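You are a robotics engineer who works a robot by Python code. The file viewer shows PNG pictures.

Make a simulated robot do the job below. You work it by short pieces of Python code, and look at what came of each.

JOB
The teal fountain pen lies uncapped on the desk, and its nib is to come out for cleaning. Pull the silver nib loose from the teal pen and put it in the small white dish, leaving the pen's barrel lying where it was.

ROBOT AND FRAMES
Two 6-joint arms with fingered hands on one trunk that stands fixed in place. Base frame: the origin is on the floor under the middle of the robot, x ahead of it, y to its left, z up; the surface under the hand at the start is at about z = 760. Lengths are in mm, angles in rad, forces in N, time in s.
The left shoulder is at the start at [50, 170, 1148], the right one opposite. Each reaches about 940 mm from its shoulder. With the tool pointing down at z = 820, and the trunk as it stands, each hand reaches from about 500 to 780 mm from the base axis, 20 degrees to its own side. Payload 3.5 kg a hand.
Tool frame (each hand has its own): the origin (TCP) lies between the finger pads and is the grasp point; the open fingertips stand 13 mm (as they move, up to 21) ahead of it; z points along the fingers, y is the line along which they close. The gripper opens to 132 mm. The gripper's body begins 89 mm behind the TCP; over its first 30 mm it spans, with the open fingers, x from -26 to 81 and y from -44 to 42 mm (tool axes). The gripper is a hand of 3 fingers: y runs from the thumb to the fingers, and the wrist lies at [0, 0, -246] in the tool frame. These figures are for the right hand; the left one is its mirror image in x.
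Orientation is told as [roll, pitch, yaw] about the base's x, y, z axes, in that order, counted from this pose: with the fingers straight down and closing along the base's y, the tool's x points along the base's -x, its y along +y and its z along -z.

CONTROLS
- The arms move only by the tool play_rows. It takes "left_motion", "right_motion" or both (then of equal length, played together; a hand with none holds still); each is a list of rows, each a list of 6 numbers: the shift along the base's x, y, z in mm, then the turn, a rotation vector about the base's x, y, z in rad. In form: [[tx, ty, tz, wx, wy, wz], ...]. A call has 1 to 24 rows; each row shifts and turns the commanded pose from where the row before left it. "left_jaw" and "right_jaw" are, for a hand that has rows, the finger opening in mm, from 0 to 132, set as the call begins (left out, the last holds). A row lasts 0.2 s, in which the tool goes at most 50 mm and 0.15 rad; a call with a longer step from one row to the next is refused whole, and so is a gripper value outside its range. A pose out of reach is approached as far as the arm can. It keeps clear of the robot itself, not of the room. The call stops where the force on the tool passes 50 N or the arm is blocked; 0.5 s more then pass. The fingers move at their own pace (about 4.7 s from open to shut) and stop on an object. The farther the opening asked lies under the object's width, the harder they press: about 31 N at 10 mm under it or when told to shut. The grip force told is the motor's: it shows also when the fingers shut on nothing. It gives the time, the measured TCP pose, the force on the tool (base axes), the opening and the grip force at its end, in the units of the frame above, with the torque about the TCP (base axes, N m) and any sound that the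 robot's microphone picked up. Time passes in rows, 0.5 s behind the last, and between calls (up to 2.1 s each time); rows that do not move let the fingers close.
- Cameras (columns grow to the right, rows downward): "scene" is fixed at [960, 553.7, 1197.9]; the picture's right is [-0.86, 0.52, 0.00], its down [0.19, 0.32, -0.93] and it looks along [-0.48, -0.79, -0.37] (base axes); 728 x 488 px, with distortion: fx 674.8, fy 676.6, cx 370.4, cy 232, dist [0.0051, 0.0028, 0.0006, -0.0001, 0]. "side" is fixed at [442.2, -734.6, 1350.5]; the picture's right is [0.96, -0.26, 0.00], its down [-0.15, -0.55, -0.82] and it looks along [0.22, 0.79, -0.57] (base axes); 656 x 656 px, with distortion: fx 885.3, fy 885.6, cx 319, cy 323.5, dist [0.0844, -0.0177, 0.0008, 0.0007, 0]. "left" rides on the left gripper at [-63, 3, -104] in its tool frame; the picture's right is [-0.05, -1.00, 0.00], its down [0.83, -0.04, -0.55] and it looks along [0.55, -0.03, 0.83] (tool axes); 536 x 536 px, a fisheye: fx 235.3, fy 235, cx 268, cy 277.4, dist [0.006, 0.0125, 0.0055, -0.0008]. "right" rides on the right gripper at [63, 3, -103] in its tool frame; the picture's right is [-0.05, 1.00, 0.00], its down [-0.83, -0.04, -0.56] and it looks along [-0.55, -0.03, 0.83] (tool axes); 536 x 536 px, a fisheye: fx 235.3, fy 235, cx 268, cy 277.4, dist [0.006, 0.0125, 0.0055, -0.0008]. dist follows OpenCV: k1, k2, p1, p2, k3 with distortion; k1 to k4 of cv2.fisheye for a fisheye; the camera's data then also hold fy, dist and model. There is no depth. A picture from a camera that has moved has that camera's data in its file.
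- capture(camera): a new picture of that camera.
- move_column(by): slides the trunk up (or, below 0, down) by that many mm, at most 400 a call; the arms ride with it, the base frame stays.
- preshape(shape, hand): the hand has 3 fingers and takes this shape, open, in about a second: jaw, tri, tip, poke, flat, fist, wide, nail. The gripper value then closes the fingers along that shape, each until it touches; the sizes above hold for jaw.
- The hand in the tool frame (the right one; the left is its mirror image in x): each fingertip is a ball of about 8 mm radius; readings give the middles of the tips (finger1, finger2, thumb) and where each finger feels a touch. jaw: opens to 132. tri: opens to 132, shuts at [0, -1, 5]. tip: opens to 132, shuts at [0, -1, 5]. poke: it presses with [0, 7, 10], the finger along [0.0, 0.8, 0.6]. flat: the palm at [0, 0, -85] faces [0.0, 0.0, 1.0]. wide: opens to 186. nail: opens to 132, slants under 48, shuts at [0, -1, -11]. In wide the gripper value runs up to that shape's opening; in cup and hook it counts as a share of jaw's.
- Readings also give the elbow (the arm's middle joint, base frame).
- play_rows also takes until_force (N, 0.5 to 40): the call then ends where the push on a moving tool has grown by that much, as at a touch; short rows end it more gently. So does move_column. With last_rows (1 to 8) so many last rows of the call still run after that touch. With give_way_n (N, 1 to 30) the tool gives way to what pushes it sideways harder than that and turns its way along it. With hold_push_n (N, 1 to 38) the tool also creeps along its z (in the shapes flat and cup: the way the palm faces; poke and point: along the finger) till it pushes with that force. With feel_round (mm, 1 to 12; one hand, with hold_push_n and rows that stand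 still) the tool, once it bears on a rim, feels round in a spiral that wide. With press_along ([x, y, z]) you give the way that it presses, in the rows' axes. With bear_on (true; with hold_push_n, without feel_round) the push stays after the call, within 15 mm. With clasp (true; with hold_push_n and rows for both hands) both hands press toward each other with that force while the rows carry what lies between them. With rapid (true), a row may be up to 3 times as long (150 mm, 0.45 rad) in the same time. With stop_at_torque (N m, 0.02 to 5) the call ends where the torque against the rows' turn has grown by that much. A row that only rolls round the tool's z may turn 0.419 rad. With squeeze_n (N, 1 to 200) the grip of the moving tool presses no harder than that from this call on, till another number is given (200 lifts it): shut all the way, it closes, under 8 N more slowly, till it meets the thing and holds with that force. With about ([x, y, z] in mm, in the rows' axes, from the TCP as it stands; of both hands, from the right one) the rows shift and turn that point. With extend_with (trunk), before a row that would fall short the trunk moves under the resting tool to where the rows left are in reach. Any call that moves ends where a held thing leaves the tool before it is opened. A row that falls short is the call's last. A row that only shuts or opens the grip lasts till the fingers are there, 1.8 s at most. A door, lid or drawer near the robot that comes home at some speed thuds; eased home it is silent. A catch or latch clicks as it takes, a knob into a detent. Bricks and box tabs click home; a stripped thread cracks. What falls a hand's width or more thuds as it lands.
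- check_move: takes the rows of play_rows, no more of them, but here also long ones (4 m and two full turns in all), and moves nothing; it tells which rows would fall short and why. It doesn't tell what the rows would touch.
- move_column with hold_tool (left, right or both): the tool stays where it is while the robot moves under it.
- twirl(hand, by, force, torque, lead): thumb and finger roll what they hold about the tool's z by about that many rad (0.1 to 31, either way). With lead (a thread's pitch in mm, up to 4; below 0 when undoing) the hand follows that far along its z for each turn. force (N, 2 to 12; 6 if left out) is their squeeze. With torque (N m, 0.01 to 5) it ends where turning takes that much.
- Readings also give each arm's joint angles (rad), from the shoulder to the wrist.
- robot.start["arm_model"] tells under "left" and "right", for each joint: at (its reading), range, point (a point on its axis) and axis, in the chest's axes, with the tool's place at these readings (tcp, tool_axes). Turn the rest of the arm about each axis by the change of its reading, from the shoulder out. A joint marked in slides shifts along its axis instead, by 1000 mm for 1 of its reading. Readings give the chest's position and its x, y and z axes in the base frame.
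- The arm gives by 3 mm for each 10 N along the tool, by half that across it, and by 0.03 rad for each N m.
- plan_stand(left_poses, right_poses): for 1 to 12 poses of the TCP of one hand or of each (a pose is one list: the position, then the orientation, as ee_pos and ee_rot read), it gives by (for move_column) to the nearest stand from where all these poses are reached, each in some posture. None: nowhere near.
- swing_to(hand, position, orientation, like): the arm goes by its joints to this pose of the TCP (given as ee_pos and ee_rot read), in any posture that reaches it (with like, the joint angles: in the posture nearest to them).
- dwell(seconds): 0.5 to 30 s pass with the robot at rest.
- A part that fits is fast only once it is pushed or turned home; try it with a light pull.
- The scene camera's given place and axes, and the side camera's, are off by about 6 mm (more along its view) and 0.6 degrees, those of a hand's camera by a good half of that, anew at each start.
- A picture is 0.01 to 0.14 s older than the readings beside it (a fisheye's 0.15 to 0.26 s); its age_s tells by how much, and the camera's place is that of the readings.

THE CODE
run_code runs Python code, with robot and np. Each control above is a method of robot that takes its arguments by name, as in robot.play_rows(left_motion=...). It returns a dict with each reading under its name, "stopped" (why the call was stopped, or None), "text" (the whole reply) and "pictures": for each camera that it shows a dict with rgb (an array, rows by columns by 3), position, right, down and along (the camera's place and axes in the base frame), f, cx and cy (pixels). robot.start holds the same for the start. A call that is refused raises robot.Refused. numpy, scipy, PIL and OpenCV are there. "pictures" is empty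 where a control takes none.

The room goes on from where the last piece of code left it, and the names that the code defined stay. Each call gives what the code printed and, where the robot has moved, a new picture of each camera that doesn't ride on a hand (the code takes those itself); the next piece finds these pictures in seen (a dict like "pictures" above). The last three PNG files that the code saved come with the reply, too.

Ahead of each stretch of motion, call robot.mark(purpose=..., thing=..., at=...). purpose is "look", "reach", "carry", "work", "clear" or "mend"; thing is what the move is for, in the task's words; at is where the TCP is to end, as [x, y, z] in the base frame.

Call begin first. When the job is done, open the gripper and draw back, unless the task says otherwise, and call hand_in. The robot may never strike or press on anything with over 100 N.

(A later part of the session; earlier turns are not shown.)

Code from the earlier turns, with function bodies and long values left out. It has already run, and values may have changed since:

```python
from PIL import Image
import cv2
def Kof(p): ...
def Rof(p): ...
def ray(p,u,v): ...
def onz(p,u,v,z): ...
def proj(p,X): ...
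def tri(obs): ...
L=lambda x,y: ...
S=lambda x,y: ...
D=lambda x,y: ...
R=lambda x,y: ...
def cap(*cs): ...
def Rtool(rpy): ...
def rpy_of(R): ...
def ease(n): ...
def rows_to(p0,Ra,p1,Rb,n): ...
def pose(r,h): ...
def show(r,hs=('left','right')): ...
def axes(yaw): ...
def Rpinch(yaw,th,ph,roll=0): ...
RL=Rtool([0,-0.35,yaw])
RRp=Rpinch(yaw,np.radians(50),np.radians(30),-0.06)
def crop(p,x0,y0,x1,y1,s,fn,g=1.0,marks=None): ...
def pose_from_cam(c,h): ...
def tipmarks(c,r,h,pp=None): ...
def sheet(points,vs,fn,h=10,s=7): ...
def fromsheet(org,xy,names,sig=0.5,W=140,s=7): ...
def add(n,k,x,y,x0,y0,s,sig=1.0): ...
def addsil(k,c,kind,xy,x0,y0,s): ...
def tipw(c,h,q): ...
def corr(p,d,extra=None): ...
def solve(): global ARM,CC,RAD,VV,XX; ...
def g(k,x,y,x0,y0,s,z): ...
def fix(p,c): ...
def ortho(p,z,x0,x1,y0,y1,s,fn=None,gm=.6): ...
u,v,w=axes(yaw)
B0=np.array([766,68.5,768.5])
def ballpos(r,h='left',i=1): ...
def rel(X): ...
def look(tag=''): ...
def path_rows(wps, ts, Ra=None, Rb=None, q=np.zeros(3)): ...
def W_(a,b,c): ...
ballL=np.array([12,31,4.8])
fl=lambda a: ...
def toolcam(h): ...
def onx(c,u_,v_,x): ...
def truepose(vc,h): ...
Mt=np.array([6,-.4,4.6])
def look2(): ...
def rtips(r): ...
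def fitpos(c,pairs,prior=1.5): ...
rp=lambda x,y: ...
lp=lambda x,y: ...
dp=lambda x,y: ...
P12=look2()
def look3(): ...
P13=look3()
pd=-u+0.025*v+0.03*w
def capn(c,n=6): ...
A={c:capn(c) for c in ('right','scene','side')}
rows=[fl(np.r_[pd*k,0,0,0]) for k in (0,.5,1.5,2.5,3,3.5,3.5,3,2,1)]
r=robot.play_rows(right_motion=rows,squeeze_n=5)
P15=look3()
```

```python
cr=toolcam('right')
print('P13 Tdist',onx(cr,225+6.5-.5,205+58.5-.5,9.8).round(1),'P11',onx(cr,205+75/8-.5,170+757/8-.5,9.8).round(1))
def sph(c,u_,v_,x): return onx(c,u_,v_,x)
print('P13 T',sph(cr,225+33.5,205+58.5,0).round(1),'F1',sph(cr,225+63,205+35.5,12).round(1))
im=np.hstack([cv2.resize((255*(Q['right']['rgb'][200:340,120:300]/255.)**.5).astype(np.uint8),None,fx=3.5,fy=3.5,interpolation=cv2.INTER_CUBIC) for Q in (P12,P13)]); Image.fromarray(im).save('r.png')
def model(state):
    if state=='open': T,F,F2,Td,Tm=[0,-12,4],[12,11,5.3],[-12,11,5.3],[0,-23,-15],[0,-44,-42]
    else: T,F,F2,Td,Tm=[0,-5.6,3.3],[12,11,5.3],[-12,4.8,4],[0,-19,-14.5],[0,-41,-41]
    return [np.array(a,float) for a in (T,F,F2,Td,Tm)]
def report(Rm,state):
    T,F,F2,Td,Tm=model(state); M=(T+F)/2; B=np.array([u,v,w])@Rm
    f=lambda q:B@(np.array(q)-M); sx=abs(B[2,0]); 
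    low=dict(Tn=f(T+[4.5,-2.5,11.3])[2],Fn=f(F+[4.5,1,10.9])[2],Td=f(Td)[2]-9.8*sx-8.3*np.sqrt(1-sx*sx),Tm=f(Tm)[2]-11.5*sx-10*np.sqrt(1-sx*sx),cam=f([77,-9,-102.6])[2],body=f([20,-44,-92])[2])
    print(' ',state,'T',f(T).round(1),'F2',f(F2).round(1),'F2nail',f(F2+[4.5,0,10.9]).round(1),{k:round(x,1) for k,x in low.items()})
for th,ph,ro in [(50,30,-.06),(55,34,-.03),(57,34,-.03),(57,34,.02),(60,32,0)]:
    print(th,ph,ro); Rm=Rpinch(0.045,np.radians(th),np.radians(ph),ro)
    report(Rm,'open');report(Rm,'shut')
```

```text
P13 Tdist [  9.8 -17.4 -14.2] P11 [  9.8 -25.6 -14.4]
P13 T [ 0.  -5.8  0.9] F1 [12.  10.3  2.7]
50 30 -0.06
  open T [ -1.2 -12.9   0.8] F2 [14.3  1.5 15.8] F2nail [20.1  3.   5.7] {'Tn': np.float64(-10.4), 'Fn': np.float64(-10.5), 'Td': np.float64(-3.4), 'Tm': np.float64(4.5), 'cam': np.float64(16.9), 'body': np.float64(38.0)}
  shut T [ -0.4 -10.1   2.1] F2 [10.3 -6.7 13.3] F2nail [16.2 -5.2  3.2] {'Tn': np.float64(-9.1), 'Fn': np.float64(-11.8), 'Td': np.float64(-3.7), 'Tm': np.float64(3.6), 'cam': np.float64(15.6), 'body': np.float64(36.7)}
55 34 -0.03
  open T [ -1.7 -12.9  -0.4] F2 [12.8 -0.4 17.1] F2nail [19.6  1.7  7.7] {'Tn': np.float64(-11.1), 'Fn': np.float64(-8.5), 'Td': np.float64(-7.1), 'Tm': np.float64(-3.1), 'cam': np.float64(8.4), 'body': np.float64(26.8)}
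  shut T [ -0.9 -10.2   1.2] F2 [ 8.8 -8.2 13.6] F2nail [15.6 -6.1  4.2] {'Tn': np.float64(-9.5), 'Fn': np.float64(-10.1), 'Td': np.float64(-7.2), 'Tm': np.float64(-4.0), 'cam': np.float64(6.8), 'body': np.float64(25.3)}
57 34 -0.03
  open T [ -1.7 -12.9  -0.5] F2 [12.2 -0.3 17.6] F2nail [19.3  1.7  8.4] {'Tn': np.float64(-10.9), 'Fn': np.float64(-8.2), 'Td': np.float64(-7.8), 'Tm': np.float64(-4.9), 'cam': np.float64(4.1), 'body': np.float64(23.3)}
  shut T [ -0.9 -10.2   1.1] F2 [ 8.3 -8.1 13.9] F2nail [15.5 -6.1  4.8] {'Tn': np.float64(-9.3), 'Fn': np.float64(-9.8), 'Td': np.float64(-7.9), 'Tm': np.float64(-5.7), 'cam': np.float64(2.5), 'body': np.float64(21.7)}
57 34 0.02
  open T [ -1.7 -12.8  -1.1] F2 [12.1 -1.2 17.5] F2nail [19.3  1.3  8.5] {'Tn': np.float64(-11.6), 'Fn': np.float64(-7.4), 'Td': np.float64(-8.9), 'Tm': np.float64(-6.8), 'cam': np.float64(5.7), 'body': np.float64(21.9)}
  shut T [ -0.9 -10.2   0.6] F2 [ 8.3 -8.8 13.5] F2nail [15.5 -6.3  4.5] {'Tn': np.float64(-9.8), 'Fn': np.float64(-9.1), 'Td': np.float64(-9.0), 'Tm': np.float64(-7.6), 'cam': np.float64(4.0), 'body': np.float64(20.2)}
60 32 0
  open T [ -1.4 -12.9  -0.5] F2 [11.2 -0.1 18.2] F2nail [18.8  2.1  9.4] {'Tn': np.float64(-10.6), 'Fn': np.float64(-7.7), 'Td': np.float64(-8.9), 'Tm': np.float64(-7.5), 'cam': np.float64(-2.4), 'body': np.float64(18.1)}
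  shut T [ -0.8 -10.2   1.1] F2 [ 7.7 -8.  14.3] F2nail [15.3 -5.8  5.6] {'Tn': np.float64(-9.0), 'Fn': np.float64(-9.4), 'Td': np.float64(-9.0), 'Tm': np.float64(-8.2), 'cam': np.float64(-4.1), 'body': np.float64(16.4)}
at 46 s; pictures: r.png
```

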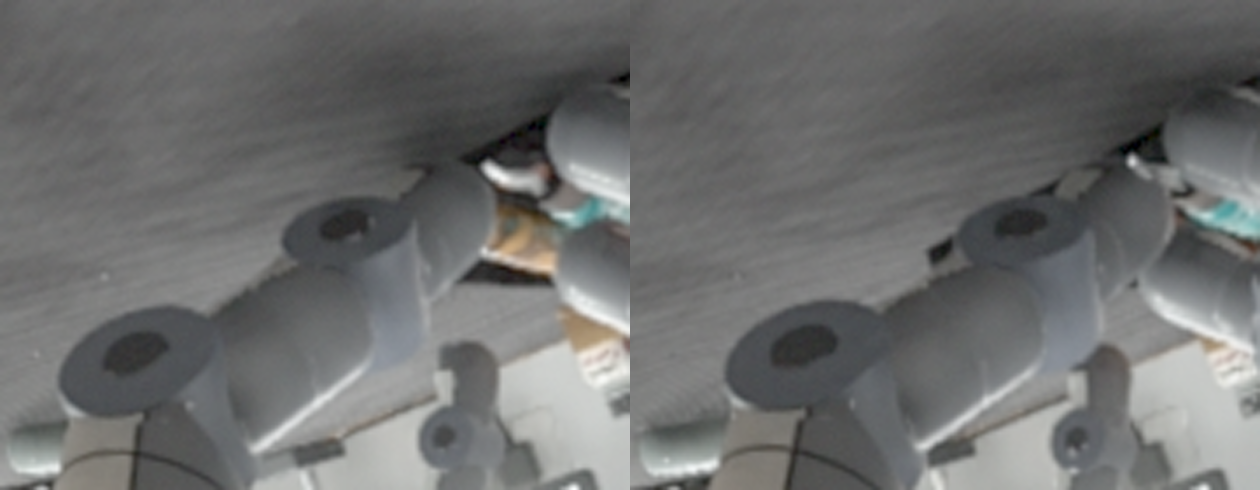

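```python
cL=fitpos(fix(P15['left'],'left'),[(XX['tray_nl'],lp(148,691)),(XX['tray_nr'],lp(648,729)),(XX['redend'],lp(190,626)),(XX['brownend'],lp(456,654))])
for a,b,z in [((256,350),(360,350),768.7),((274,725),(348,725),769),((279,781),(346,783),769.5)]:
    A_,B_=onz(cL,*lp(*a),z),onz(cL,*lp(*b),z); print(rel((A_+B_)/2),np.linalg.norm(A_-B_).round(1))
RR2=Rpinch(0.055,np.radians(58),np.radians(31),-0.01); report(RR2,'open');report(RR2,'shut')
rows=path_rows([W_(-139.3,2,1.6),W_(-139,2,6),W_(-131,1.6,11),W_(-116,1.2,9.5),W_(-110.5,1.2,5.5)],[0,2,5,8,11],RRp,RR2,Mt)
ck=robot.check_move(right_motion=rows); print(ck['text'])
assert 'every row' in ck['text']
robot.mark(purpose="mend",thing="silver nib",at=fl(W_(-110,1,0)-RR2@Mt))
r=robot.play_rows(right_motion=rows,right_jaw=13); last=r
show(r); rtips(r)
P16=look3()
```

```text
fit [ 0.9 -0.9  0. ] [-0.1 -0.5  0.8 -0.1 -0.2  0.3 -0.1  0.1  0.6 -0.6  0. ]
[-44.1   0.6   0.2] 13.5
[-102.2    2.1    0.5] 11.2
[-112.9    2.4    1. ] 10.3
  open T [ -1.2 -12.9  -0.2] F2 [11.9  0.6 17.8] F2nail [19.1  2.7  8.7] {'Tn': np.float64(-10.5), 'Fn': np.float64(-8.5), 'Td': np.float64(-7.7), 'Tm': np.float64(-4.7), 'cam': np.float64(1.2), 'body': np.float64(22.3)}
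  shut T [ -0.6 -10.2   1.4] F2 [ 8.4 -7.5 14.2] F2nail [15.6 -5.4  5.2] {'Tn': np.float64(-9.0), 'Fn': np.float64(-10.0), 'Td': np.float64(-7.8), 'Tm': np.float64(-5.5), 'cam': np.float64(-0.3), 'body': np.float64(20.8)}
every row is in reach
right fingertips at the last pose, as now bent (base frame): [[654.0, 71.0, 772.0], [665.0, 59.0, 790.0], [656.0, 57.0, 778.0]]
stopped: None
time: 48.8
left_ee_pos: [754.3, 37.0, 788.2]
left_ee_rot: [0.004, -0.351, 0.081]
left_contact_force: [-0.5, -3.4, 9.5]
left_still pressing with: 12
left_ft_torque: [0.25, 0.14, 0.05]
left_width: 43.9
left_gripper_force: 0.0
left_shape: jaw
left_fingertips: [[-11.6, 30.8, 4.6], [11.5, 25.7, 5.1], [-0.2, -30.9, 4.5]]
left_touch: [-, [15.5, 31.4, 10.1], -]
left_joint angles: [-0.223, 1.372, 0.0, 0.229, -0.124, -1.04, 1.922]
left_elbow: [573.8, 51.3, 1038.0]
right_ee_pos: [654.6, 60.9, 781.4]
right_ee_rot: [0.671, -0.816, -0.781]
right_contact_force: [0.2, 0.0, -0.7]
right_ft_torque: [0.0, -0.03, 0.03]
right_width: 12.6
right_gripper_force: 0.2
right_shape: tip
right_fingertips: [[12.1, 13.7, 5.3], [-12.3, 14.1, 5.3], [-0.2, -14.8, 3.6]]
right_joint angles: [-0.508, 1.096, 0.0, 0.091, -1.234, -0.41, 0.422]
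right_elbow: [365.5, 7.6, 962.0]
right joints allow a turn about the tool's z of: [2.443, -3.491]
chest position: [-0.9, 0.8, 1147.6]
tips [array([-108.5,   17.3,    7.5]), array([-97.4,   5. ,  25.4]), array([-112.7,  -13.4,    5.2])] M [-110.5    2.1    6.3]
ball [-23.5  -2.3   9.6]
at 49 s; pictures: scene, side, d.png, l.png, r.png
```

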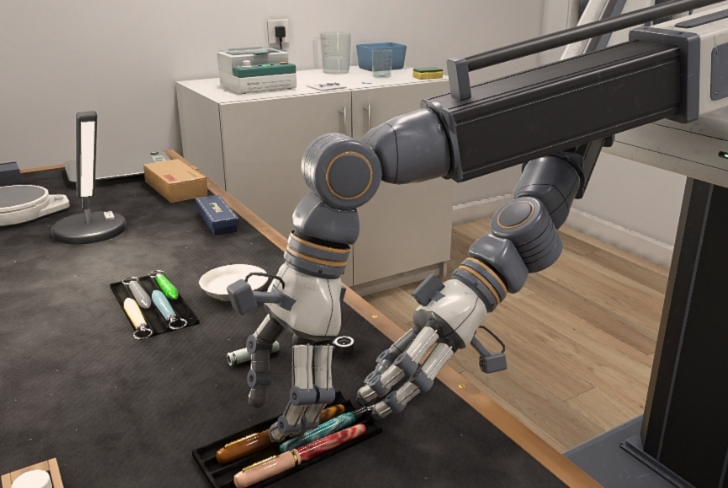

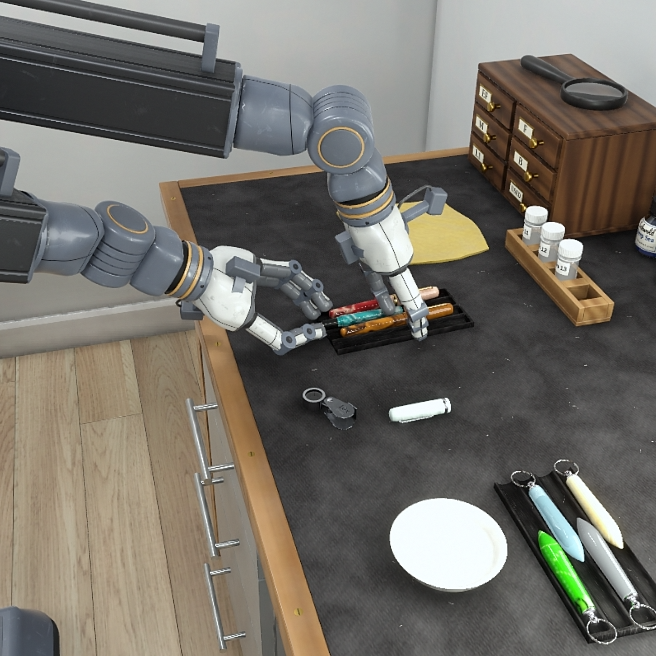

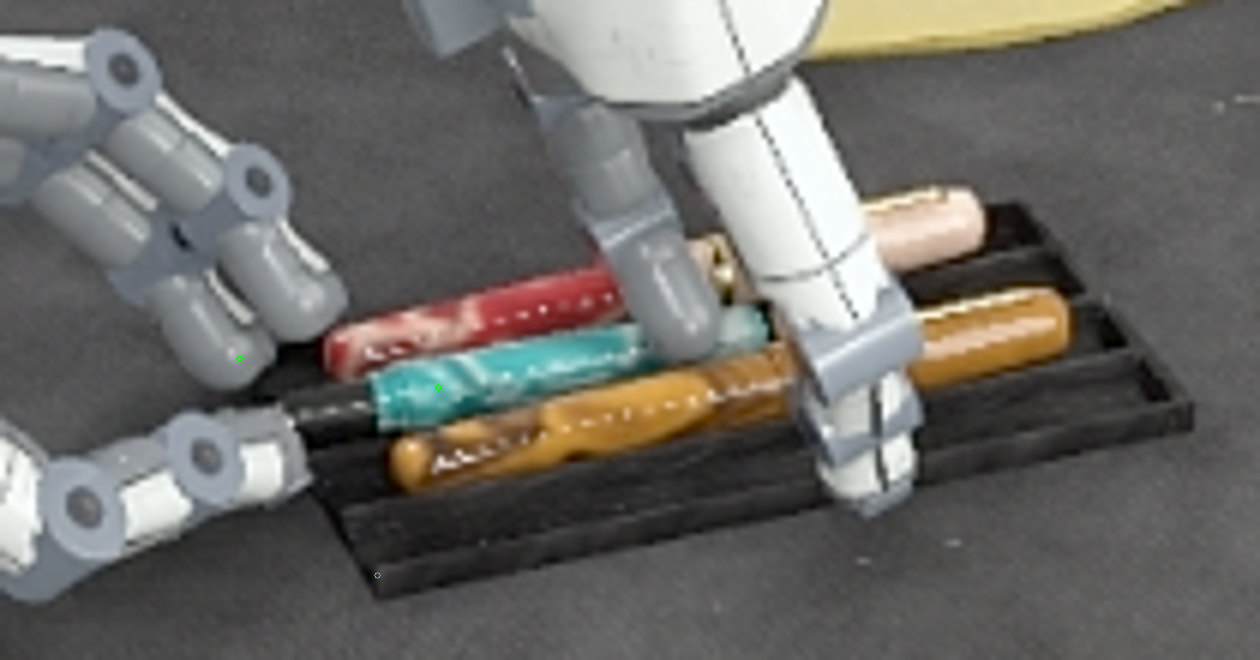

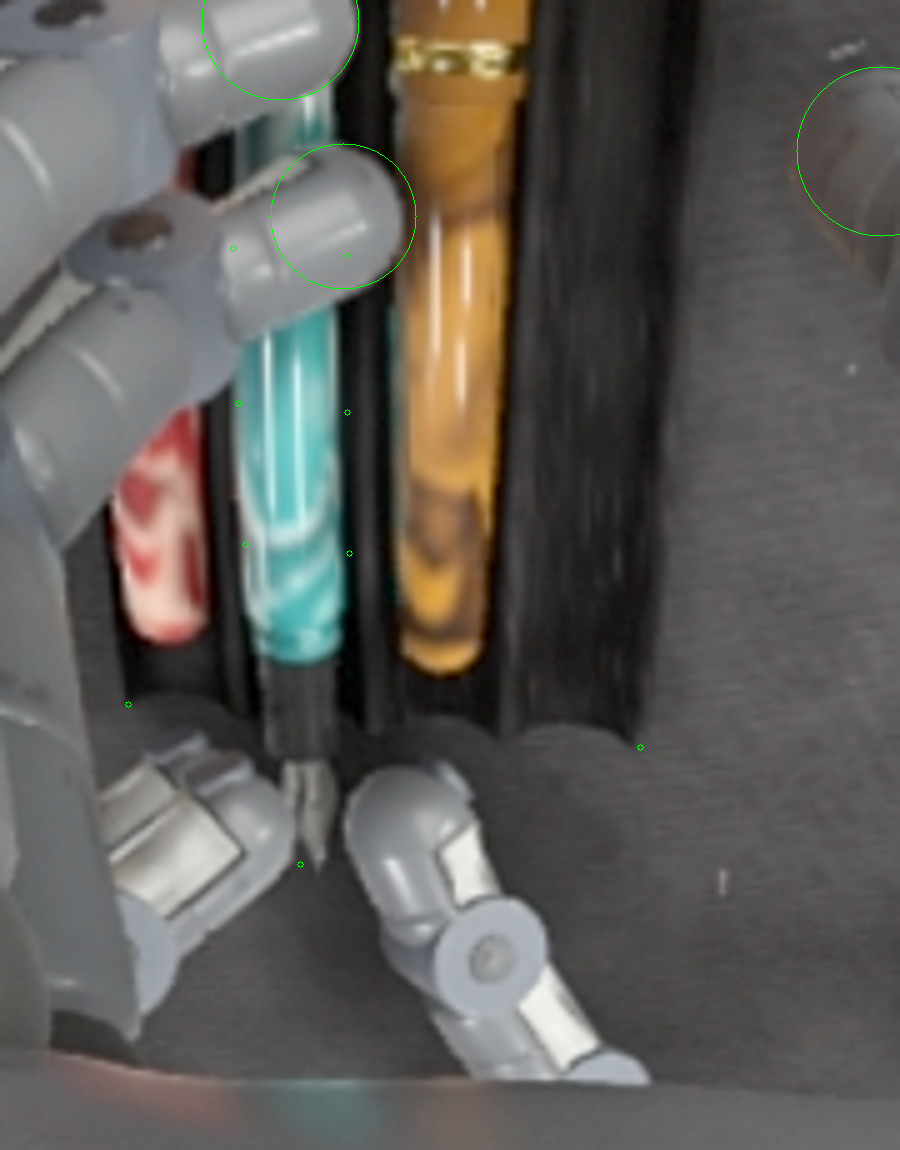

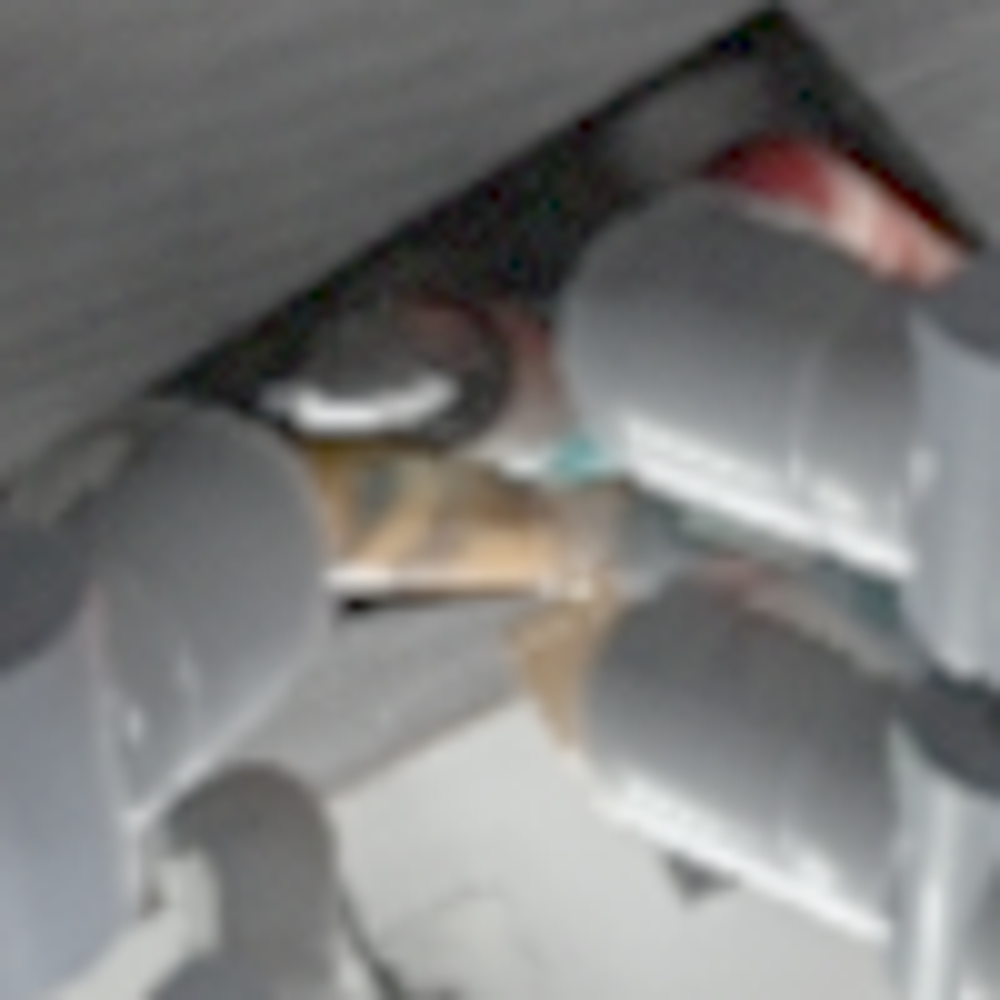

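```python
cL=fitpos(fix(P16['left'],'left'),[(XX['tray_nl'],lp(127,708)),(XX['tray_nr'],lp(637,750)),(XX['redend'],lp(167,644)),(XX['brownend'],lp(440,674))])
for a,b,z in [((235,150),(333,150),768.7),((240,450),(342,450),768.7),((265,745),(338,745),769),((319,870),(319,870),770.3)]:
    A_,B_=onz(cL,*lp(*a),z),onz(cL,*lp(*b),z); print(rel((A_+B_)/2),np.linalg.norm(A_-B_).round(1))
for nm,a,b in [('T',lp(402,825),dp(261,459)),('F2',lp(234,820),dp(299,300))]:
    X,e=tri([(cL,*a),(VV['D'],*b)]); print(nm,rel(X),e)
rp2=lambda x,y:np.array([225+x/10-.5,205+y/10-.5])
c=fitpos(fix(P16['right'],'right'),[(XX['tb_l'],rp2(778,0))])
p,Rm=truepose(c,'right')
for q in ([12,14,5.3],[-12,14.1,5.3],[0,-14.8,3.8],Mt): print(q,rel(p+Rm@q))
def onu(c,uv,uu):
    d=ray(c,*uv);o=c['position']; return rel(o+d*(uu-(o-B0)@u)/(d@u))
print('section centre',onu(c,rp2(420,368),-102.3),'tip',onu(c,rp2(262,400),-125.5))
crop(P16['right'],215,195,315,295,10,'r.png',.4,[tuple(q) for q in proj(c,[p+Rm@Mt])]+tipmarks(c,last,'right',(p,Rm)))
crop(P16['scene'],255,370,425,470,7,'s.png',.6)
```

```text
fit [ 0.3 -0.1 -0.2] [ 0.  -0.4  0.4 -0.1  0.1  0.3 -0.4  0.1  0.2 -0.1 -0.1]
[-17.4   0.5   0.2] 11.9
[-55.3   0.1   0.2] 13.3
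[-102.2    0.7    0.5] 10.9
[-126.1   -0.7    1.8] 0.0
T [-113.2  -14.1    3.2] [array([ 0.2, -0.2]), array([-0.2, -0.2])]
F2 [-98.2   5.2  22.9] [array([-0.8,  0.7]), array([0.4, 0.5])]
fit [0.1 0.1 0.2] [0.1 0.  0.  0.1 0.1]
[12, 14, 5.3] [-109.8   16.8    6.6]
[-12, 14.1, 5.3] [-98.9   4.6  24.1]
[0, -14.8, 3.8] [-114.   -14.     3.9]
[ 6.  -0.4  4.6] [-111.8    1.4    5.2]
section centre [-102.3    0.2   -1.3] tip [-125.5   -1.1    0.8]
at 49 s; pictures: r.png, s.png
```

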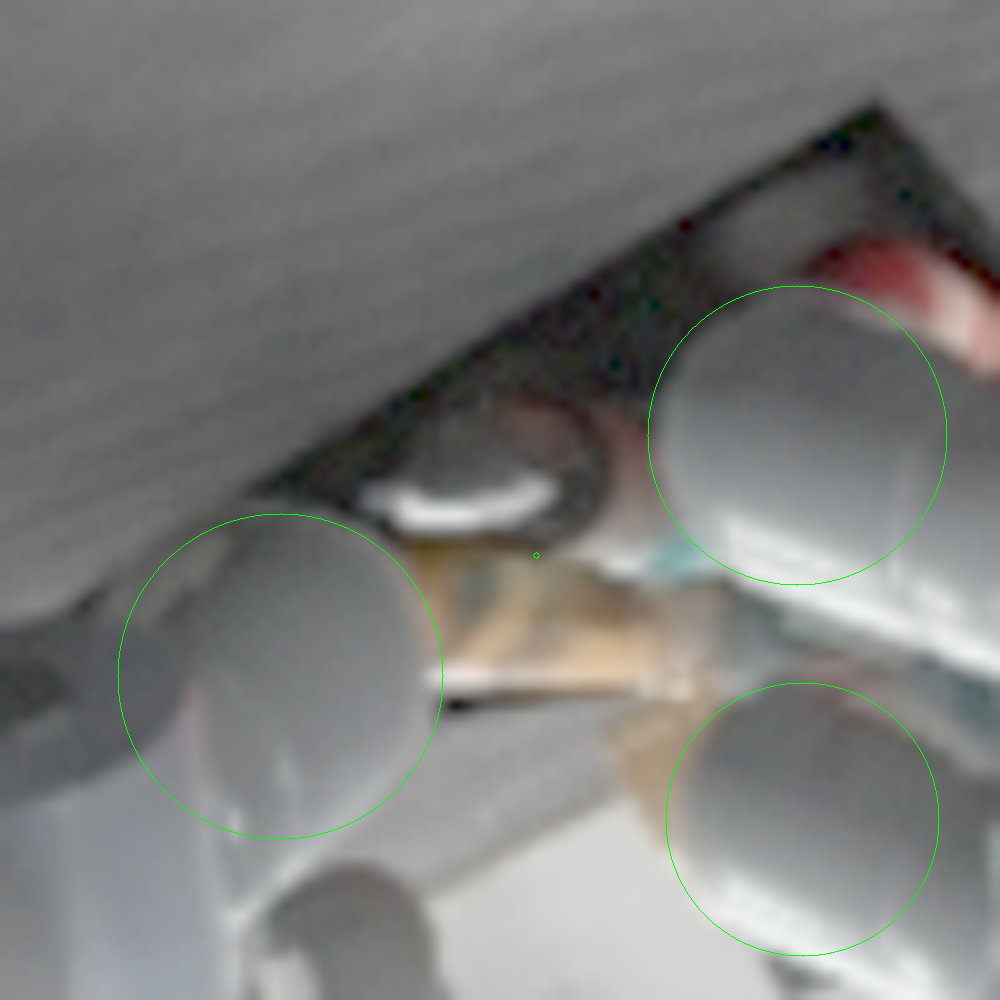

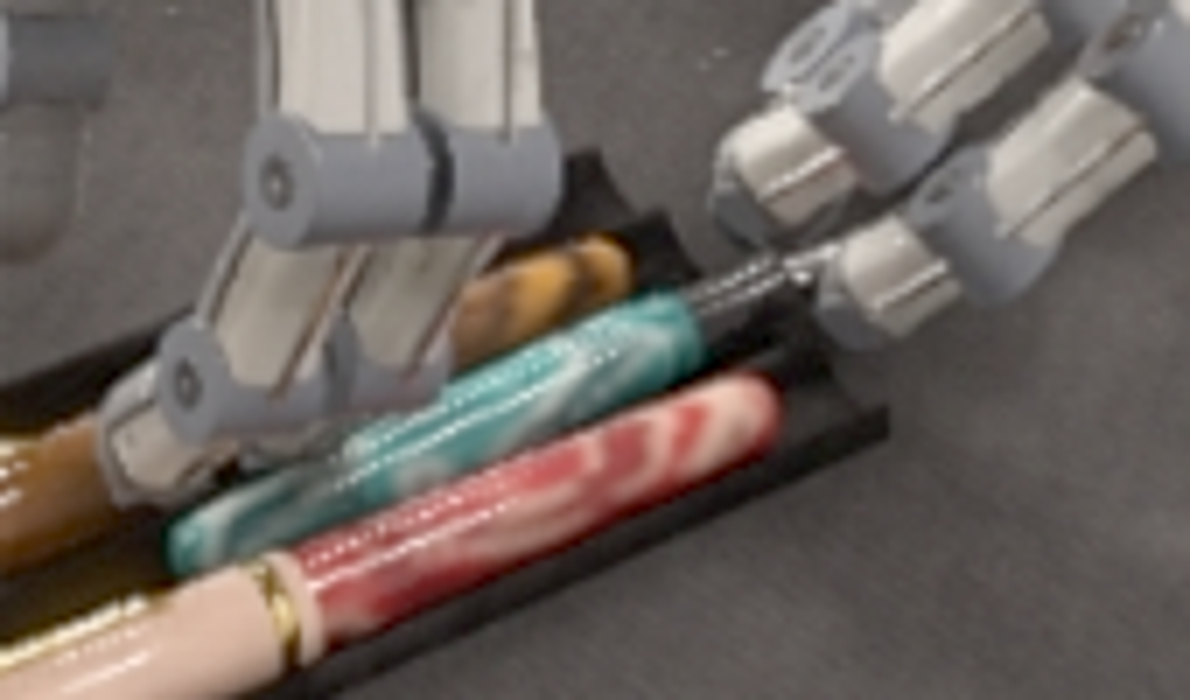

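```python
robot.mark(purpose="mend",thing="teal pen's barrel",at=fl(W_(-24,0,14)-RL@ballL))
rows=[[0]*6]*2+[fl(np.r_[.6*v,0,0,0])]*4+[[0]*6]
r=robot.play_rows(left_motion=rows,hold_push_n=3,press_along=[0,0,-1],bear_on=True); last=r
show(r,['left']); print(rel(ballpos(r)))
P17=look3()
```

```text
stopped: None
time: 50.9
left_ee_pos: [753.1, 39.9, 788.1]
left_ee_rot: [0.004, -0.348, 0.081]
left_contact_force: [1.3, -1.5, 2.3]
left_still pressing with: 3
left_ft_torque: [0.08, 0.02, 0.01]
left_width: 46.2
left_gripper_force: 0.0
left_shape: jaw
left_fingertips: [[-11.6, 30.8, 4.6], [12.3, 33.3, 5.7], [-0.2, -30.9, 4.5]]
left_touch: [-, [15.8, 38.2, 11.7], -]
left_joint angles: [-0.22, 1.374, 0.0, 0.227, -0.122, -1.042, 1.916]
left_elbow: [572.2, 55.3, 1043.0]
left joints allow a turn about the tool's z of: [4.887, -1.047]
chest position: [0.4, 0.4, 1147.1]
[-24.9   6.4   9.8]
ball [-23.    2.2   8.8]
at 51 s; pictures: scene, side, d.png, l.png, r.png
```

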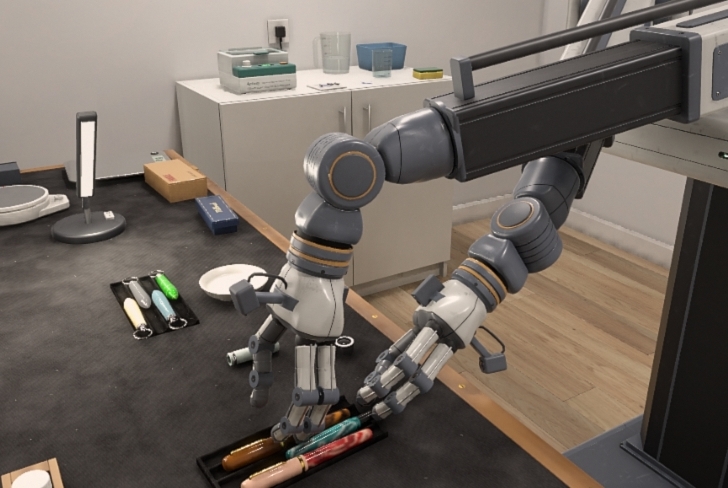

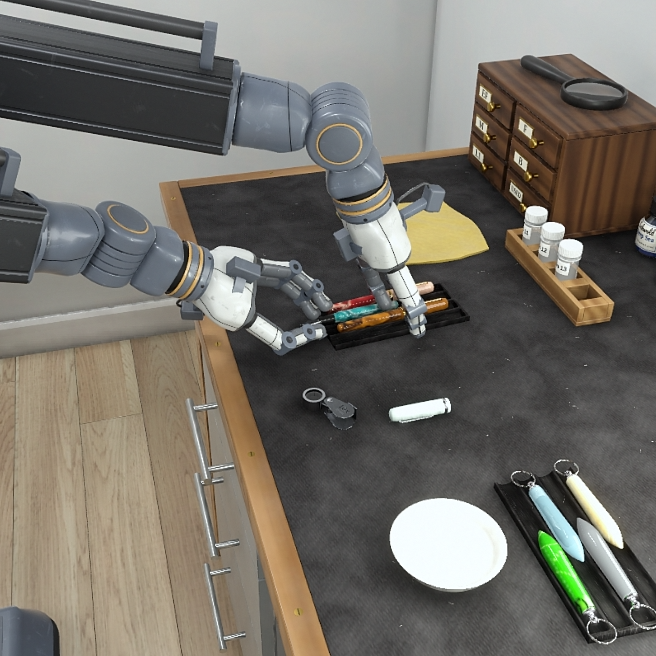

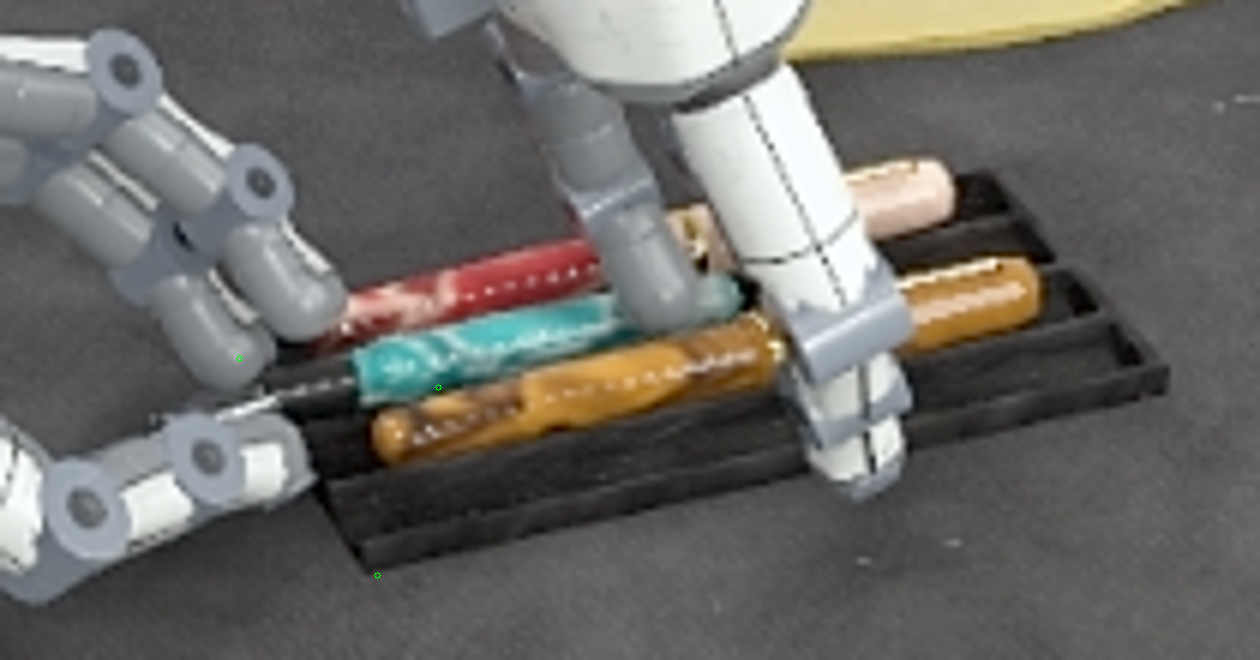

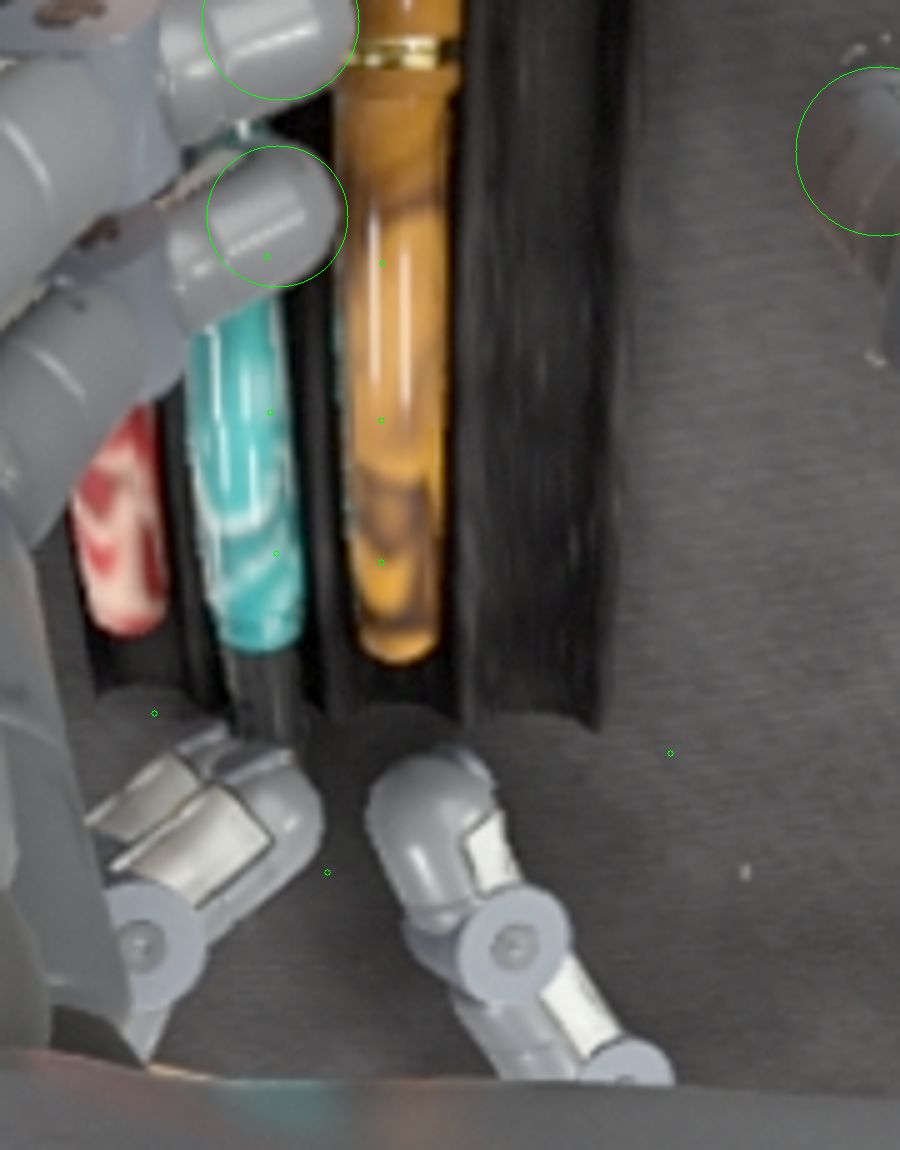

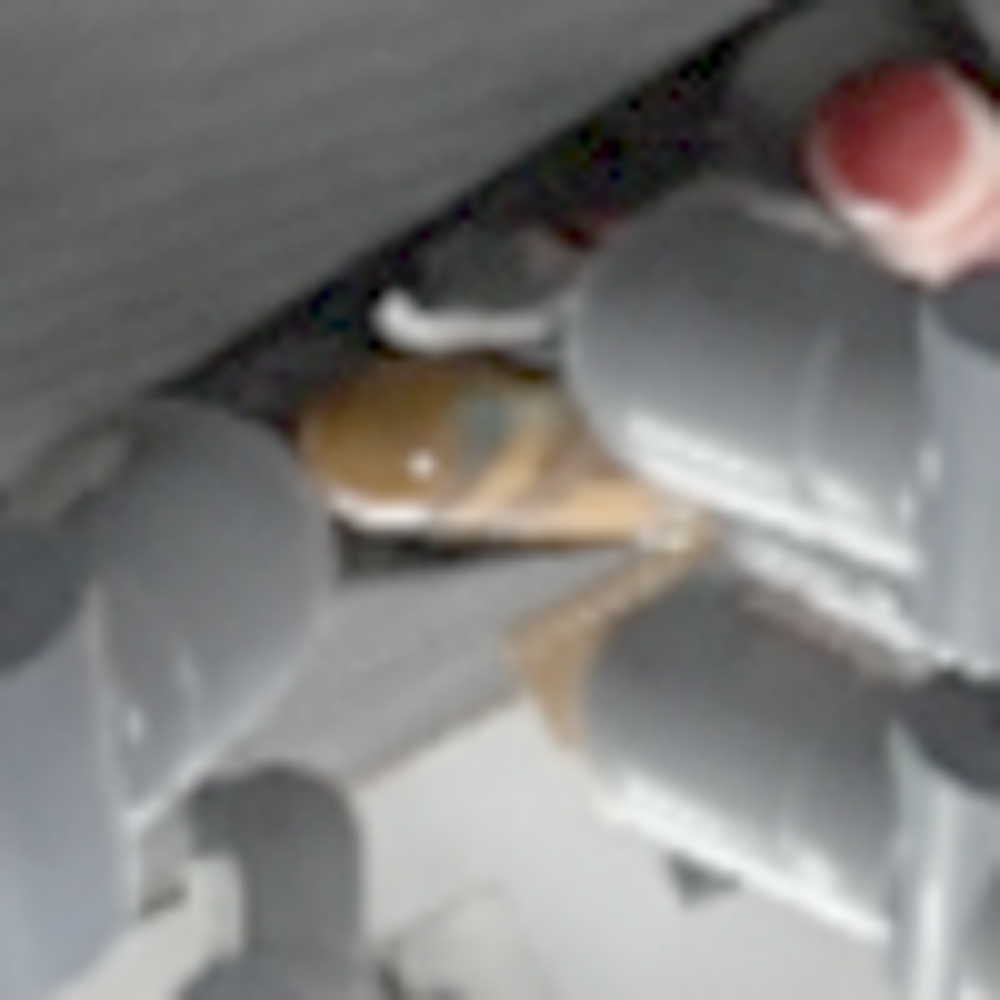

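```python
show(last,['right'])
cL=fix(P17['left'],'left')
# anchor by dust specks seen in the fitted view before
cL16=fitpos(fix(P16['left'],'left'),[(XX['tray_nl'],lp(127,708)),(XX['tray_nr'],lp(637,750)),(XX['redend'],lp(167,644)),(XX['brownend'],lp(440,674))])
sp=[onz(cL16,*lp(723,882),759.4),onz(cL16,*lp(852,368),759.4)]
cL=fitpos(cL,[(sp[0],lp(745,872)),(sp[1],lp(877,359))])
for a,b,z in [((184,350),(286,350),767.8),((196,520),(300,520),767.8),((232,715),(305,715),767.8)]:
    A_,B_=onz(cL,*lp(*a),z),onz(cL,*lp(*b),z); print(rel((A_+B_)/2),np.linalg.norm(A_-B_).round(1))
for a in [(97,700),(601,738)]: print('tray',rel(onz(cL,*lp(*a),764.8)))
p,Rm=truepose(cL,'left'); print('ball nominal',rel(p+Rm@[12,30.6,4.8]))
for a in [(1168,372),(364,548)]: print('side',rel(onz(VV['D'],*dp(*a),764.8)))
for a in [(1198,405),(378,576)]: print('side before',rel(onz(VV['D'],*dp(*a),764.8)))
print('tip',onu(c,rp2(380,318),-125.5))
crop(P17['left'],130,120,330,400,4,'l.png',.6)
crop(P17['right'],215,185,325,295,9,'r.png',.4)
```

```text
stopped: None
time: 50.9
right_ee_pos: [654.9, 61.0, 781.1]
right_ee_rot: [0.668, -0.816, -0.779]
right_contact_force: [-0.3, -0.2, -0.2]
right_ft_torque: [-0.01, -0.01, -0.01]
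right_width: 12.5
right_gripper_force: 0.1
right_shape: tip
right_fingertips: [[12.6, 15.1, 5.3], [-12.3, 14.1, 5.3], [-0.2, -14.8, 3.6]]
right_joint angles: [-0.508, 1.096, 0.0, 0.089, -1.232, -0.41, 0.422]
right_elbow: [365.5, 7.6, 962.0]
chest position: [0.4, 0.4, 1147.1]
fit [ 0.3 -0.1 -0.2] [ 0.  -0.4  0.4 -0.1  0.1  0.3 -0.4  0.1  0.2 -0.1 -0.1]
fit [-1.1 -0.9  1.2] [-0.   0.4  0.2  0.2 -0.7 -0.6  0.8]
[-44.   11.   -0.7] 13.4
[-67.7  10.3  -0.7] 14.4
[-99.7   9.4  -0.7] 11.0
tray [-103.4   37.3   -3.7]
tray [-101.7  -38.2   -3.7]
ball nominal [-24.2   1.   10. ]
side [ 66.9 -34.9  -3.7]
side [-101.2  -38.4   -3.7]
side before [ 67.1 -46.9  -3.7]
side before [-101.7  -47.4   -3.7]
tip [-125.5    6.1    0.4]
at 51 s; pictures: l.png, r.png
```

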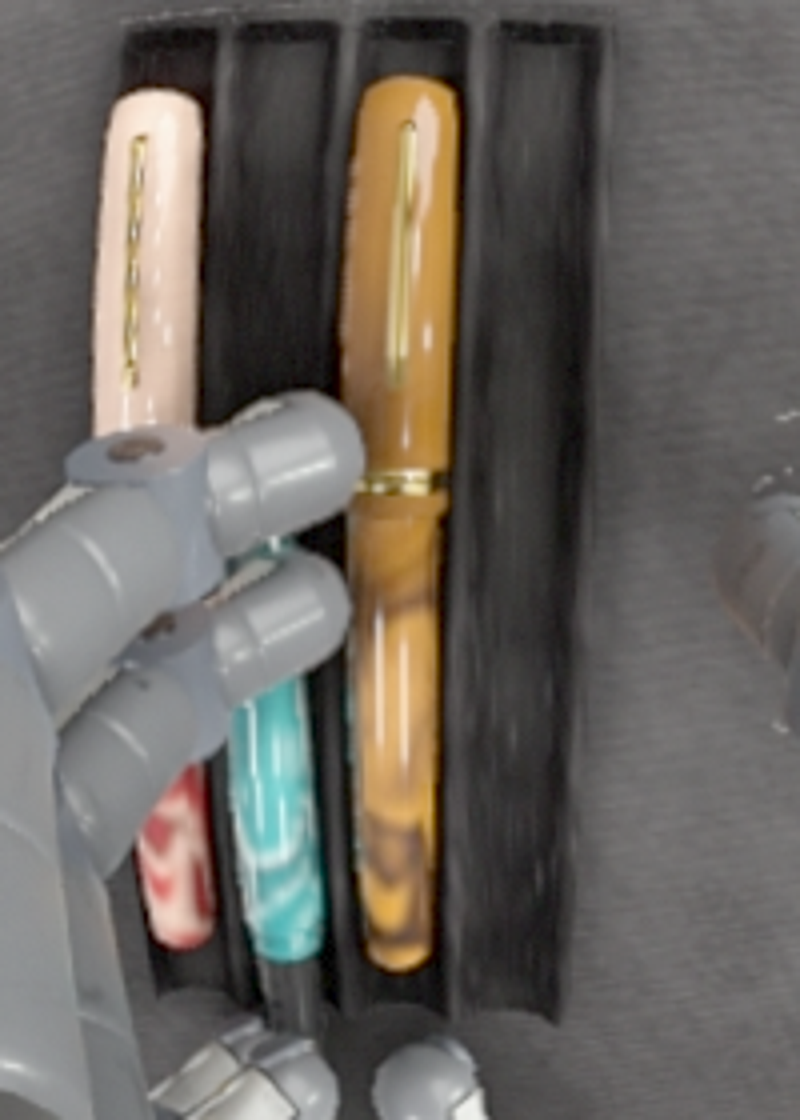

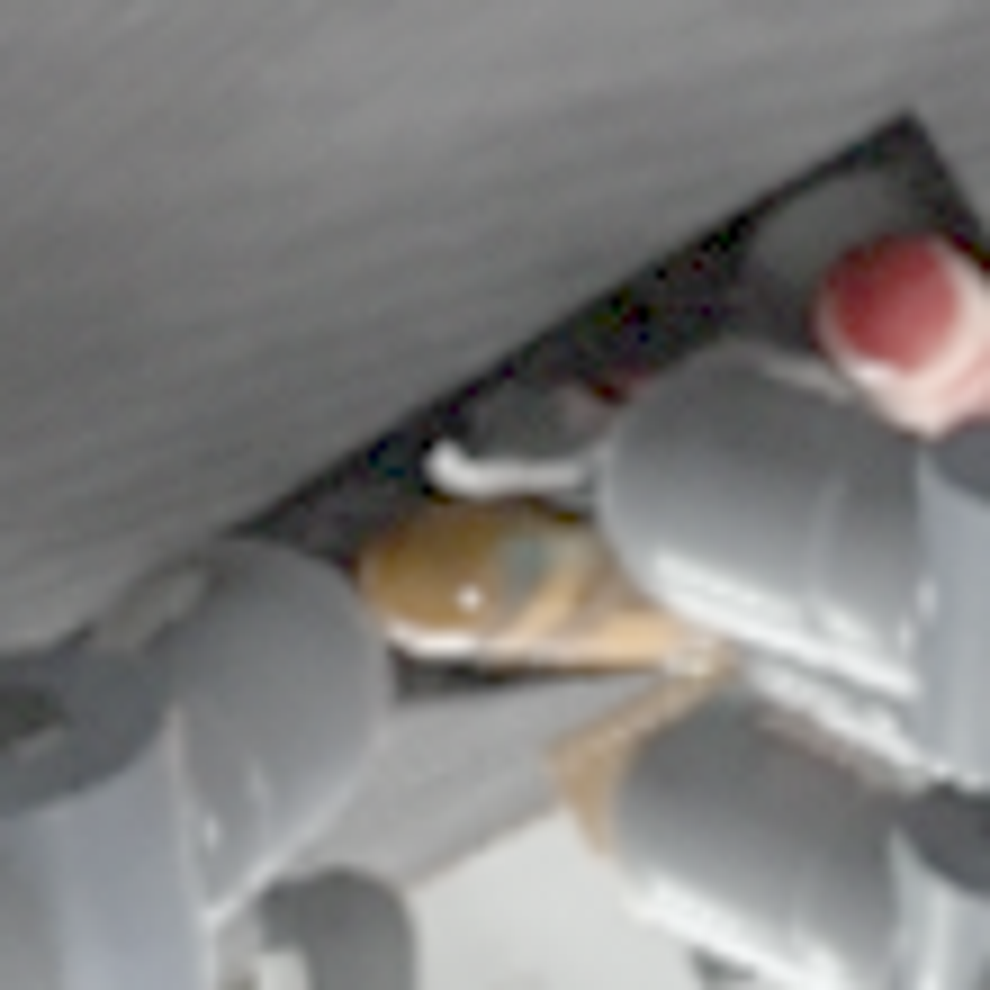

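```python
rl=path_rows([W_(-24,1,9),W_(-24,0,14),W_(-22,3,20),W_(-17,11,21),W_(-16,11.6,19)],[0,1,3,5,7],RL,RL,ballL)
rr=rows_to(np.zeros(3),RR2,5.8*v+.8*u-1.0*w,RR2,7)
r=robot.play_rows(left_motion=rl,right_motion=rr); last=r
show(r); print(rel(ballpos(r))); rtips(r)
P18=look3()
crop(P18['right'],215,195,315,295,10,'r.png',.4)
```

```text
stopped: None
time: 52.8
left_ee_pos: [761.7, 51.9, 796.8]
left_ee_rot: [0.002, -0.349, 0.08]
left_contact_force: [1.0, -0.3, -0.2]
left_ft_torque: [0.0, -0.03, 0.01]
left_width: 45.2
left_gripper_force: 0.0
left_shape: jaw
left_fingertips: [[-11.6, 30.8, 4.6], [11.6, 30.5, 4.8], [-0.2, -30.9, 4.5]]
left_joint angles: [-0.199, 1.389, 0.0, 0.23, -0.11, -1.054, 1.888]
left_elbow: [579.8, 63.2, 1049.9]
right_ee_pos: [657.1, 65.4, 781.0]
right_ee_rot: [0.67, -0.816, -0.778]
right_contact_force: [-0.4, 0.6, -0.2]
right_ft_torque: [0.02, 0.02, -0.03]
right_width: 12.5
right_gripper_force: 0.0
right_shape: tip
right_fingertips: [[12.6, 15.1, 5.3], [-12.3, 14.1, 5.3], [-0.2, -14.8, 3.6]]
right_joint angles: [-0.517, 1.098, 0.0, 0.094, -1.232, -0.417, 0.426]
right_elbow: [371.5, 12.6, 958.7]
left joints allow a turn about the tool's z of: [4.887, -1.047]
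right joints allow a turn about the tool's z of: [2.443, -3.491]
chest position: [0.7, 0.5, 1147.1]
[-15.   15.   19.5]
tips [array([-105.6,   23. ,    7.3]), array([-94.6,   9.4,  25. ]), array([-109.9,   -9.1,    4.8])] M [-107.7    6.4    5.9]
ball [-15.6  14.1  18.1]
at 53 s; pictures: scene, side, d.png, l.png, r.png
```

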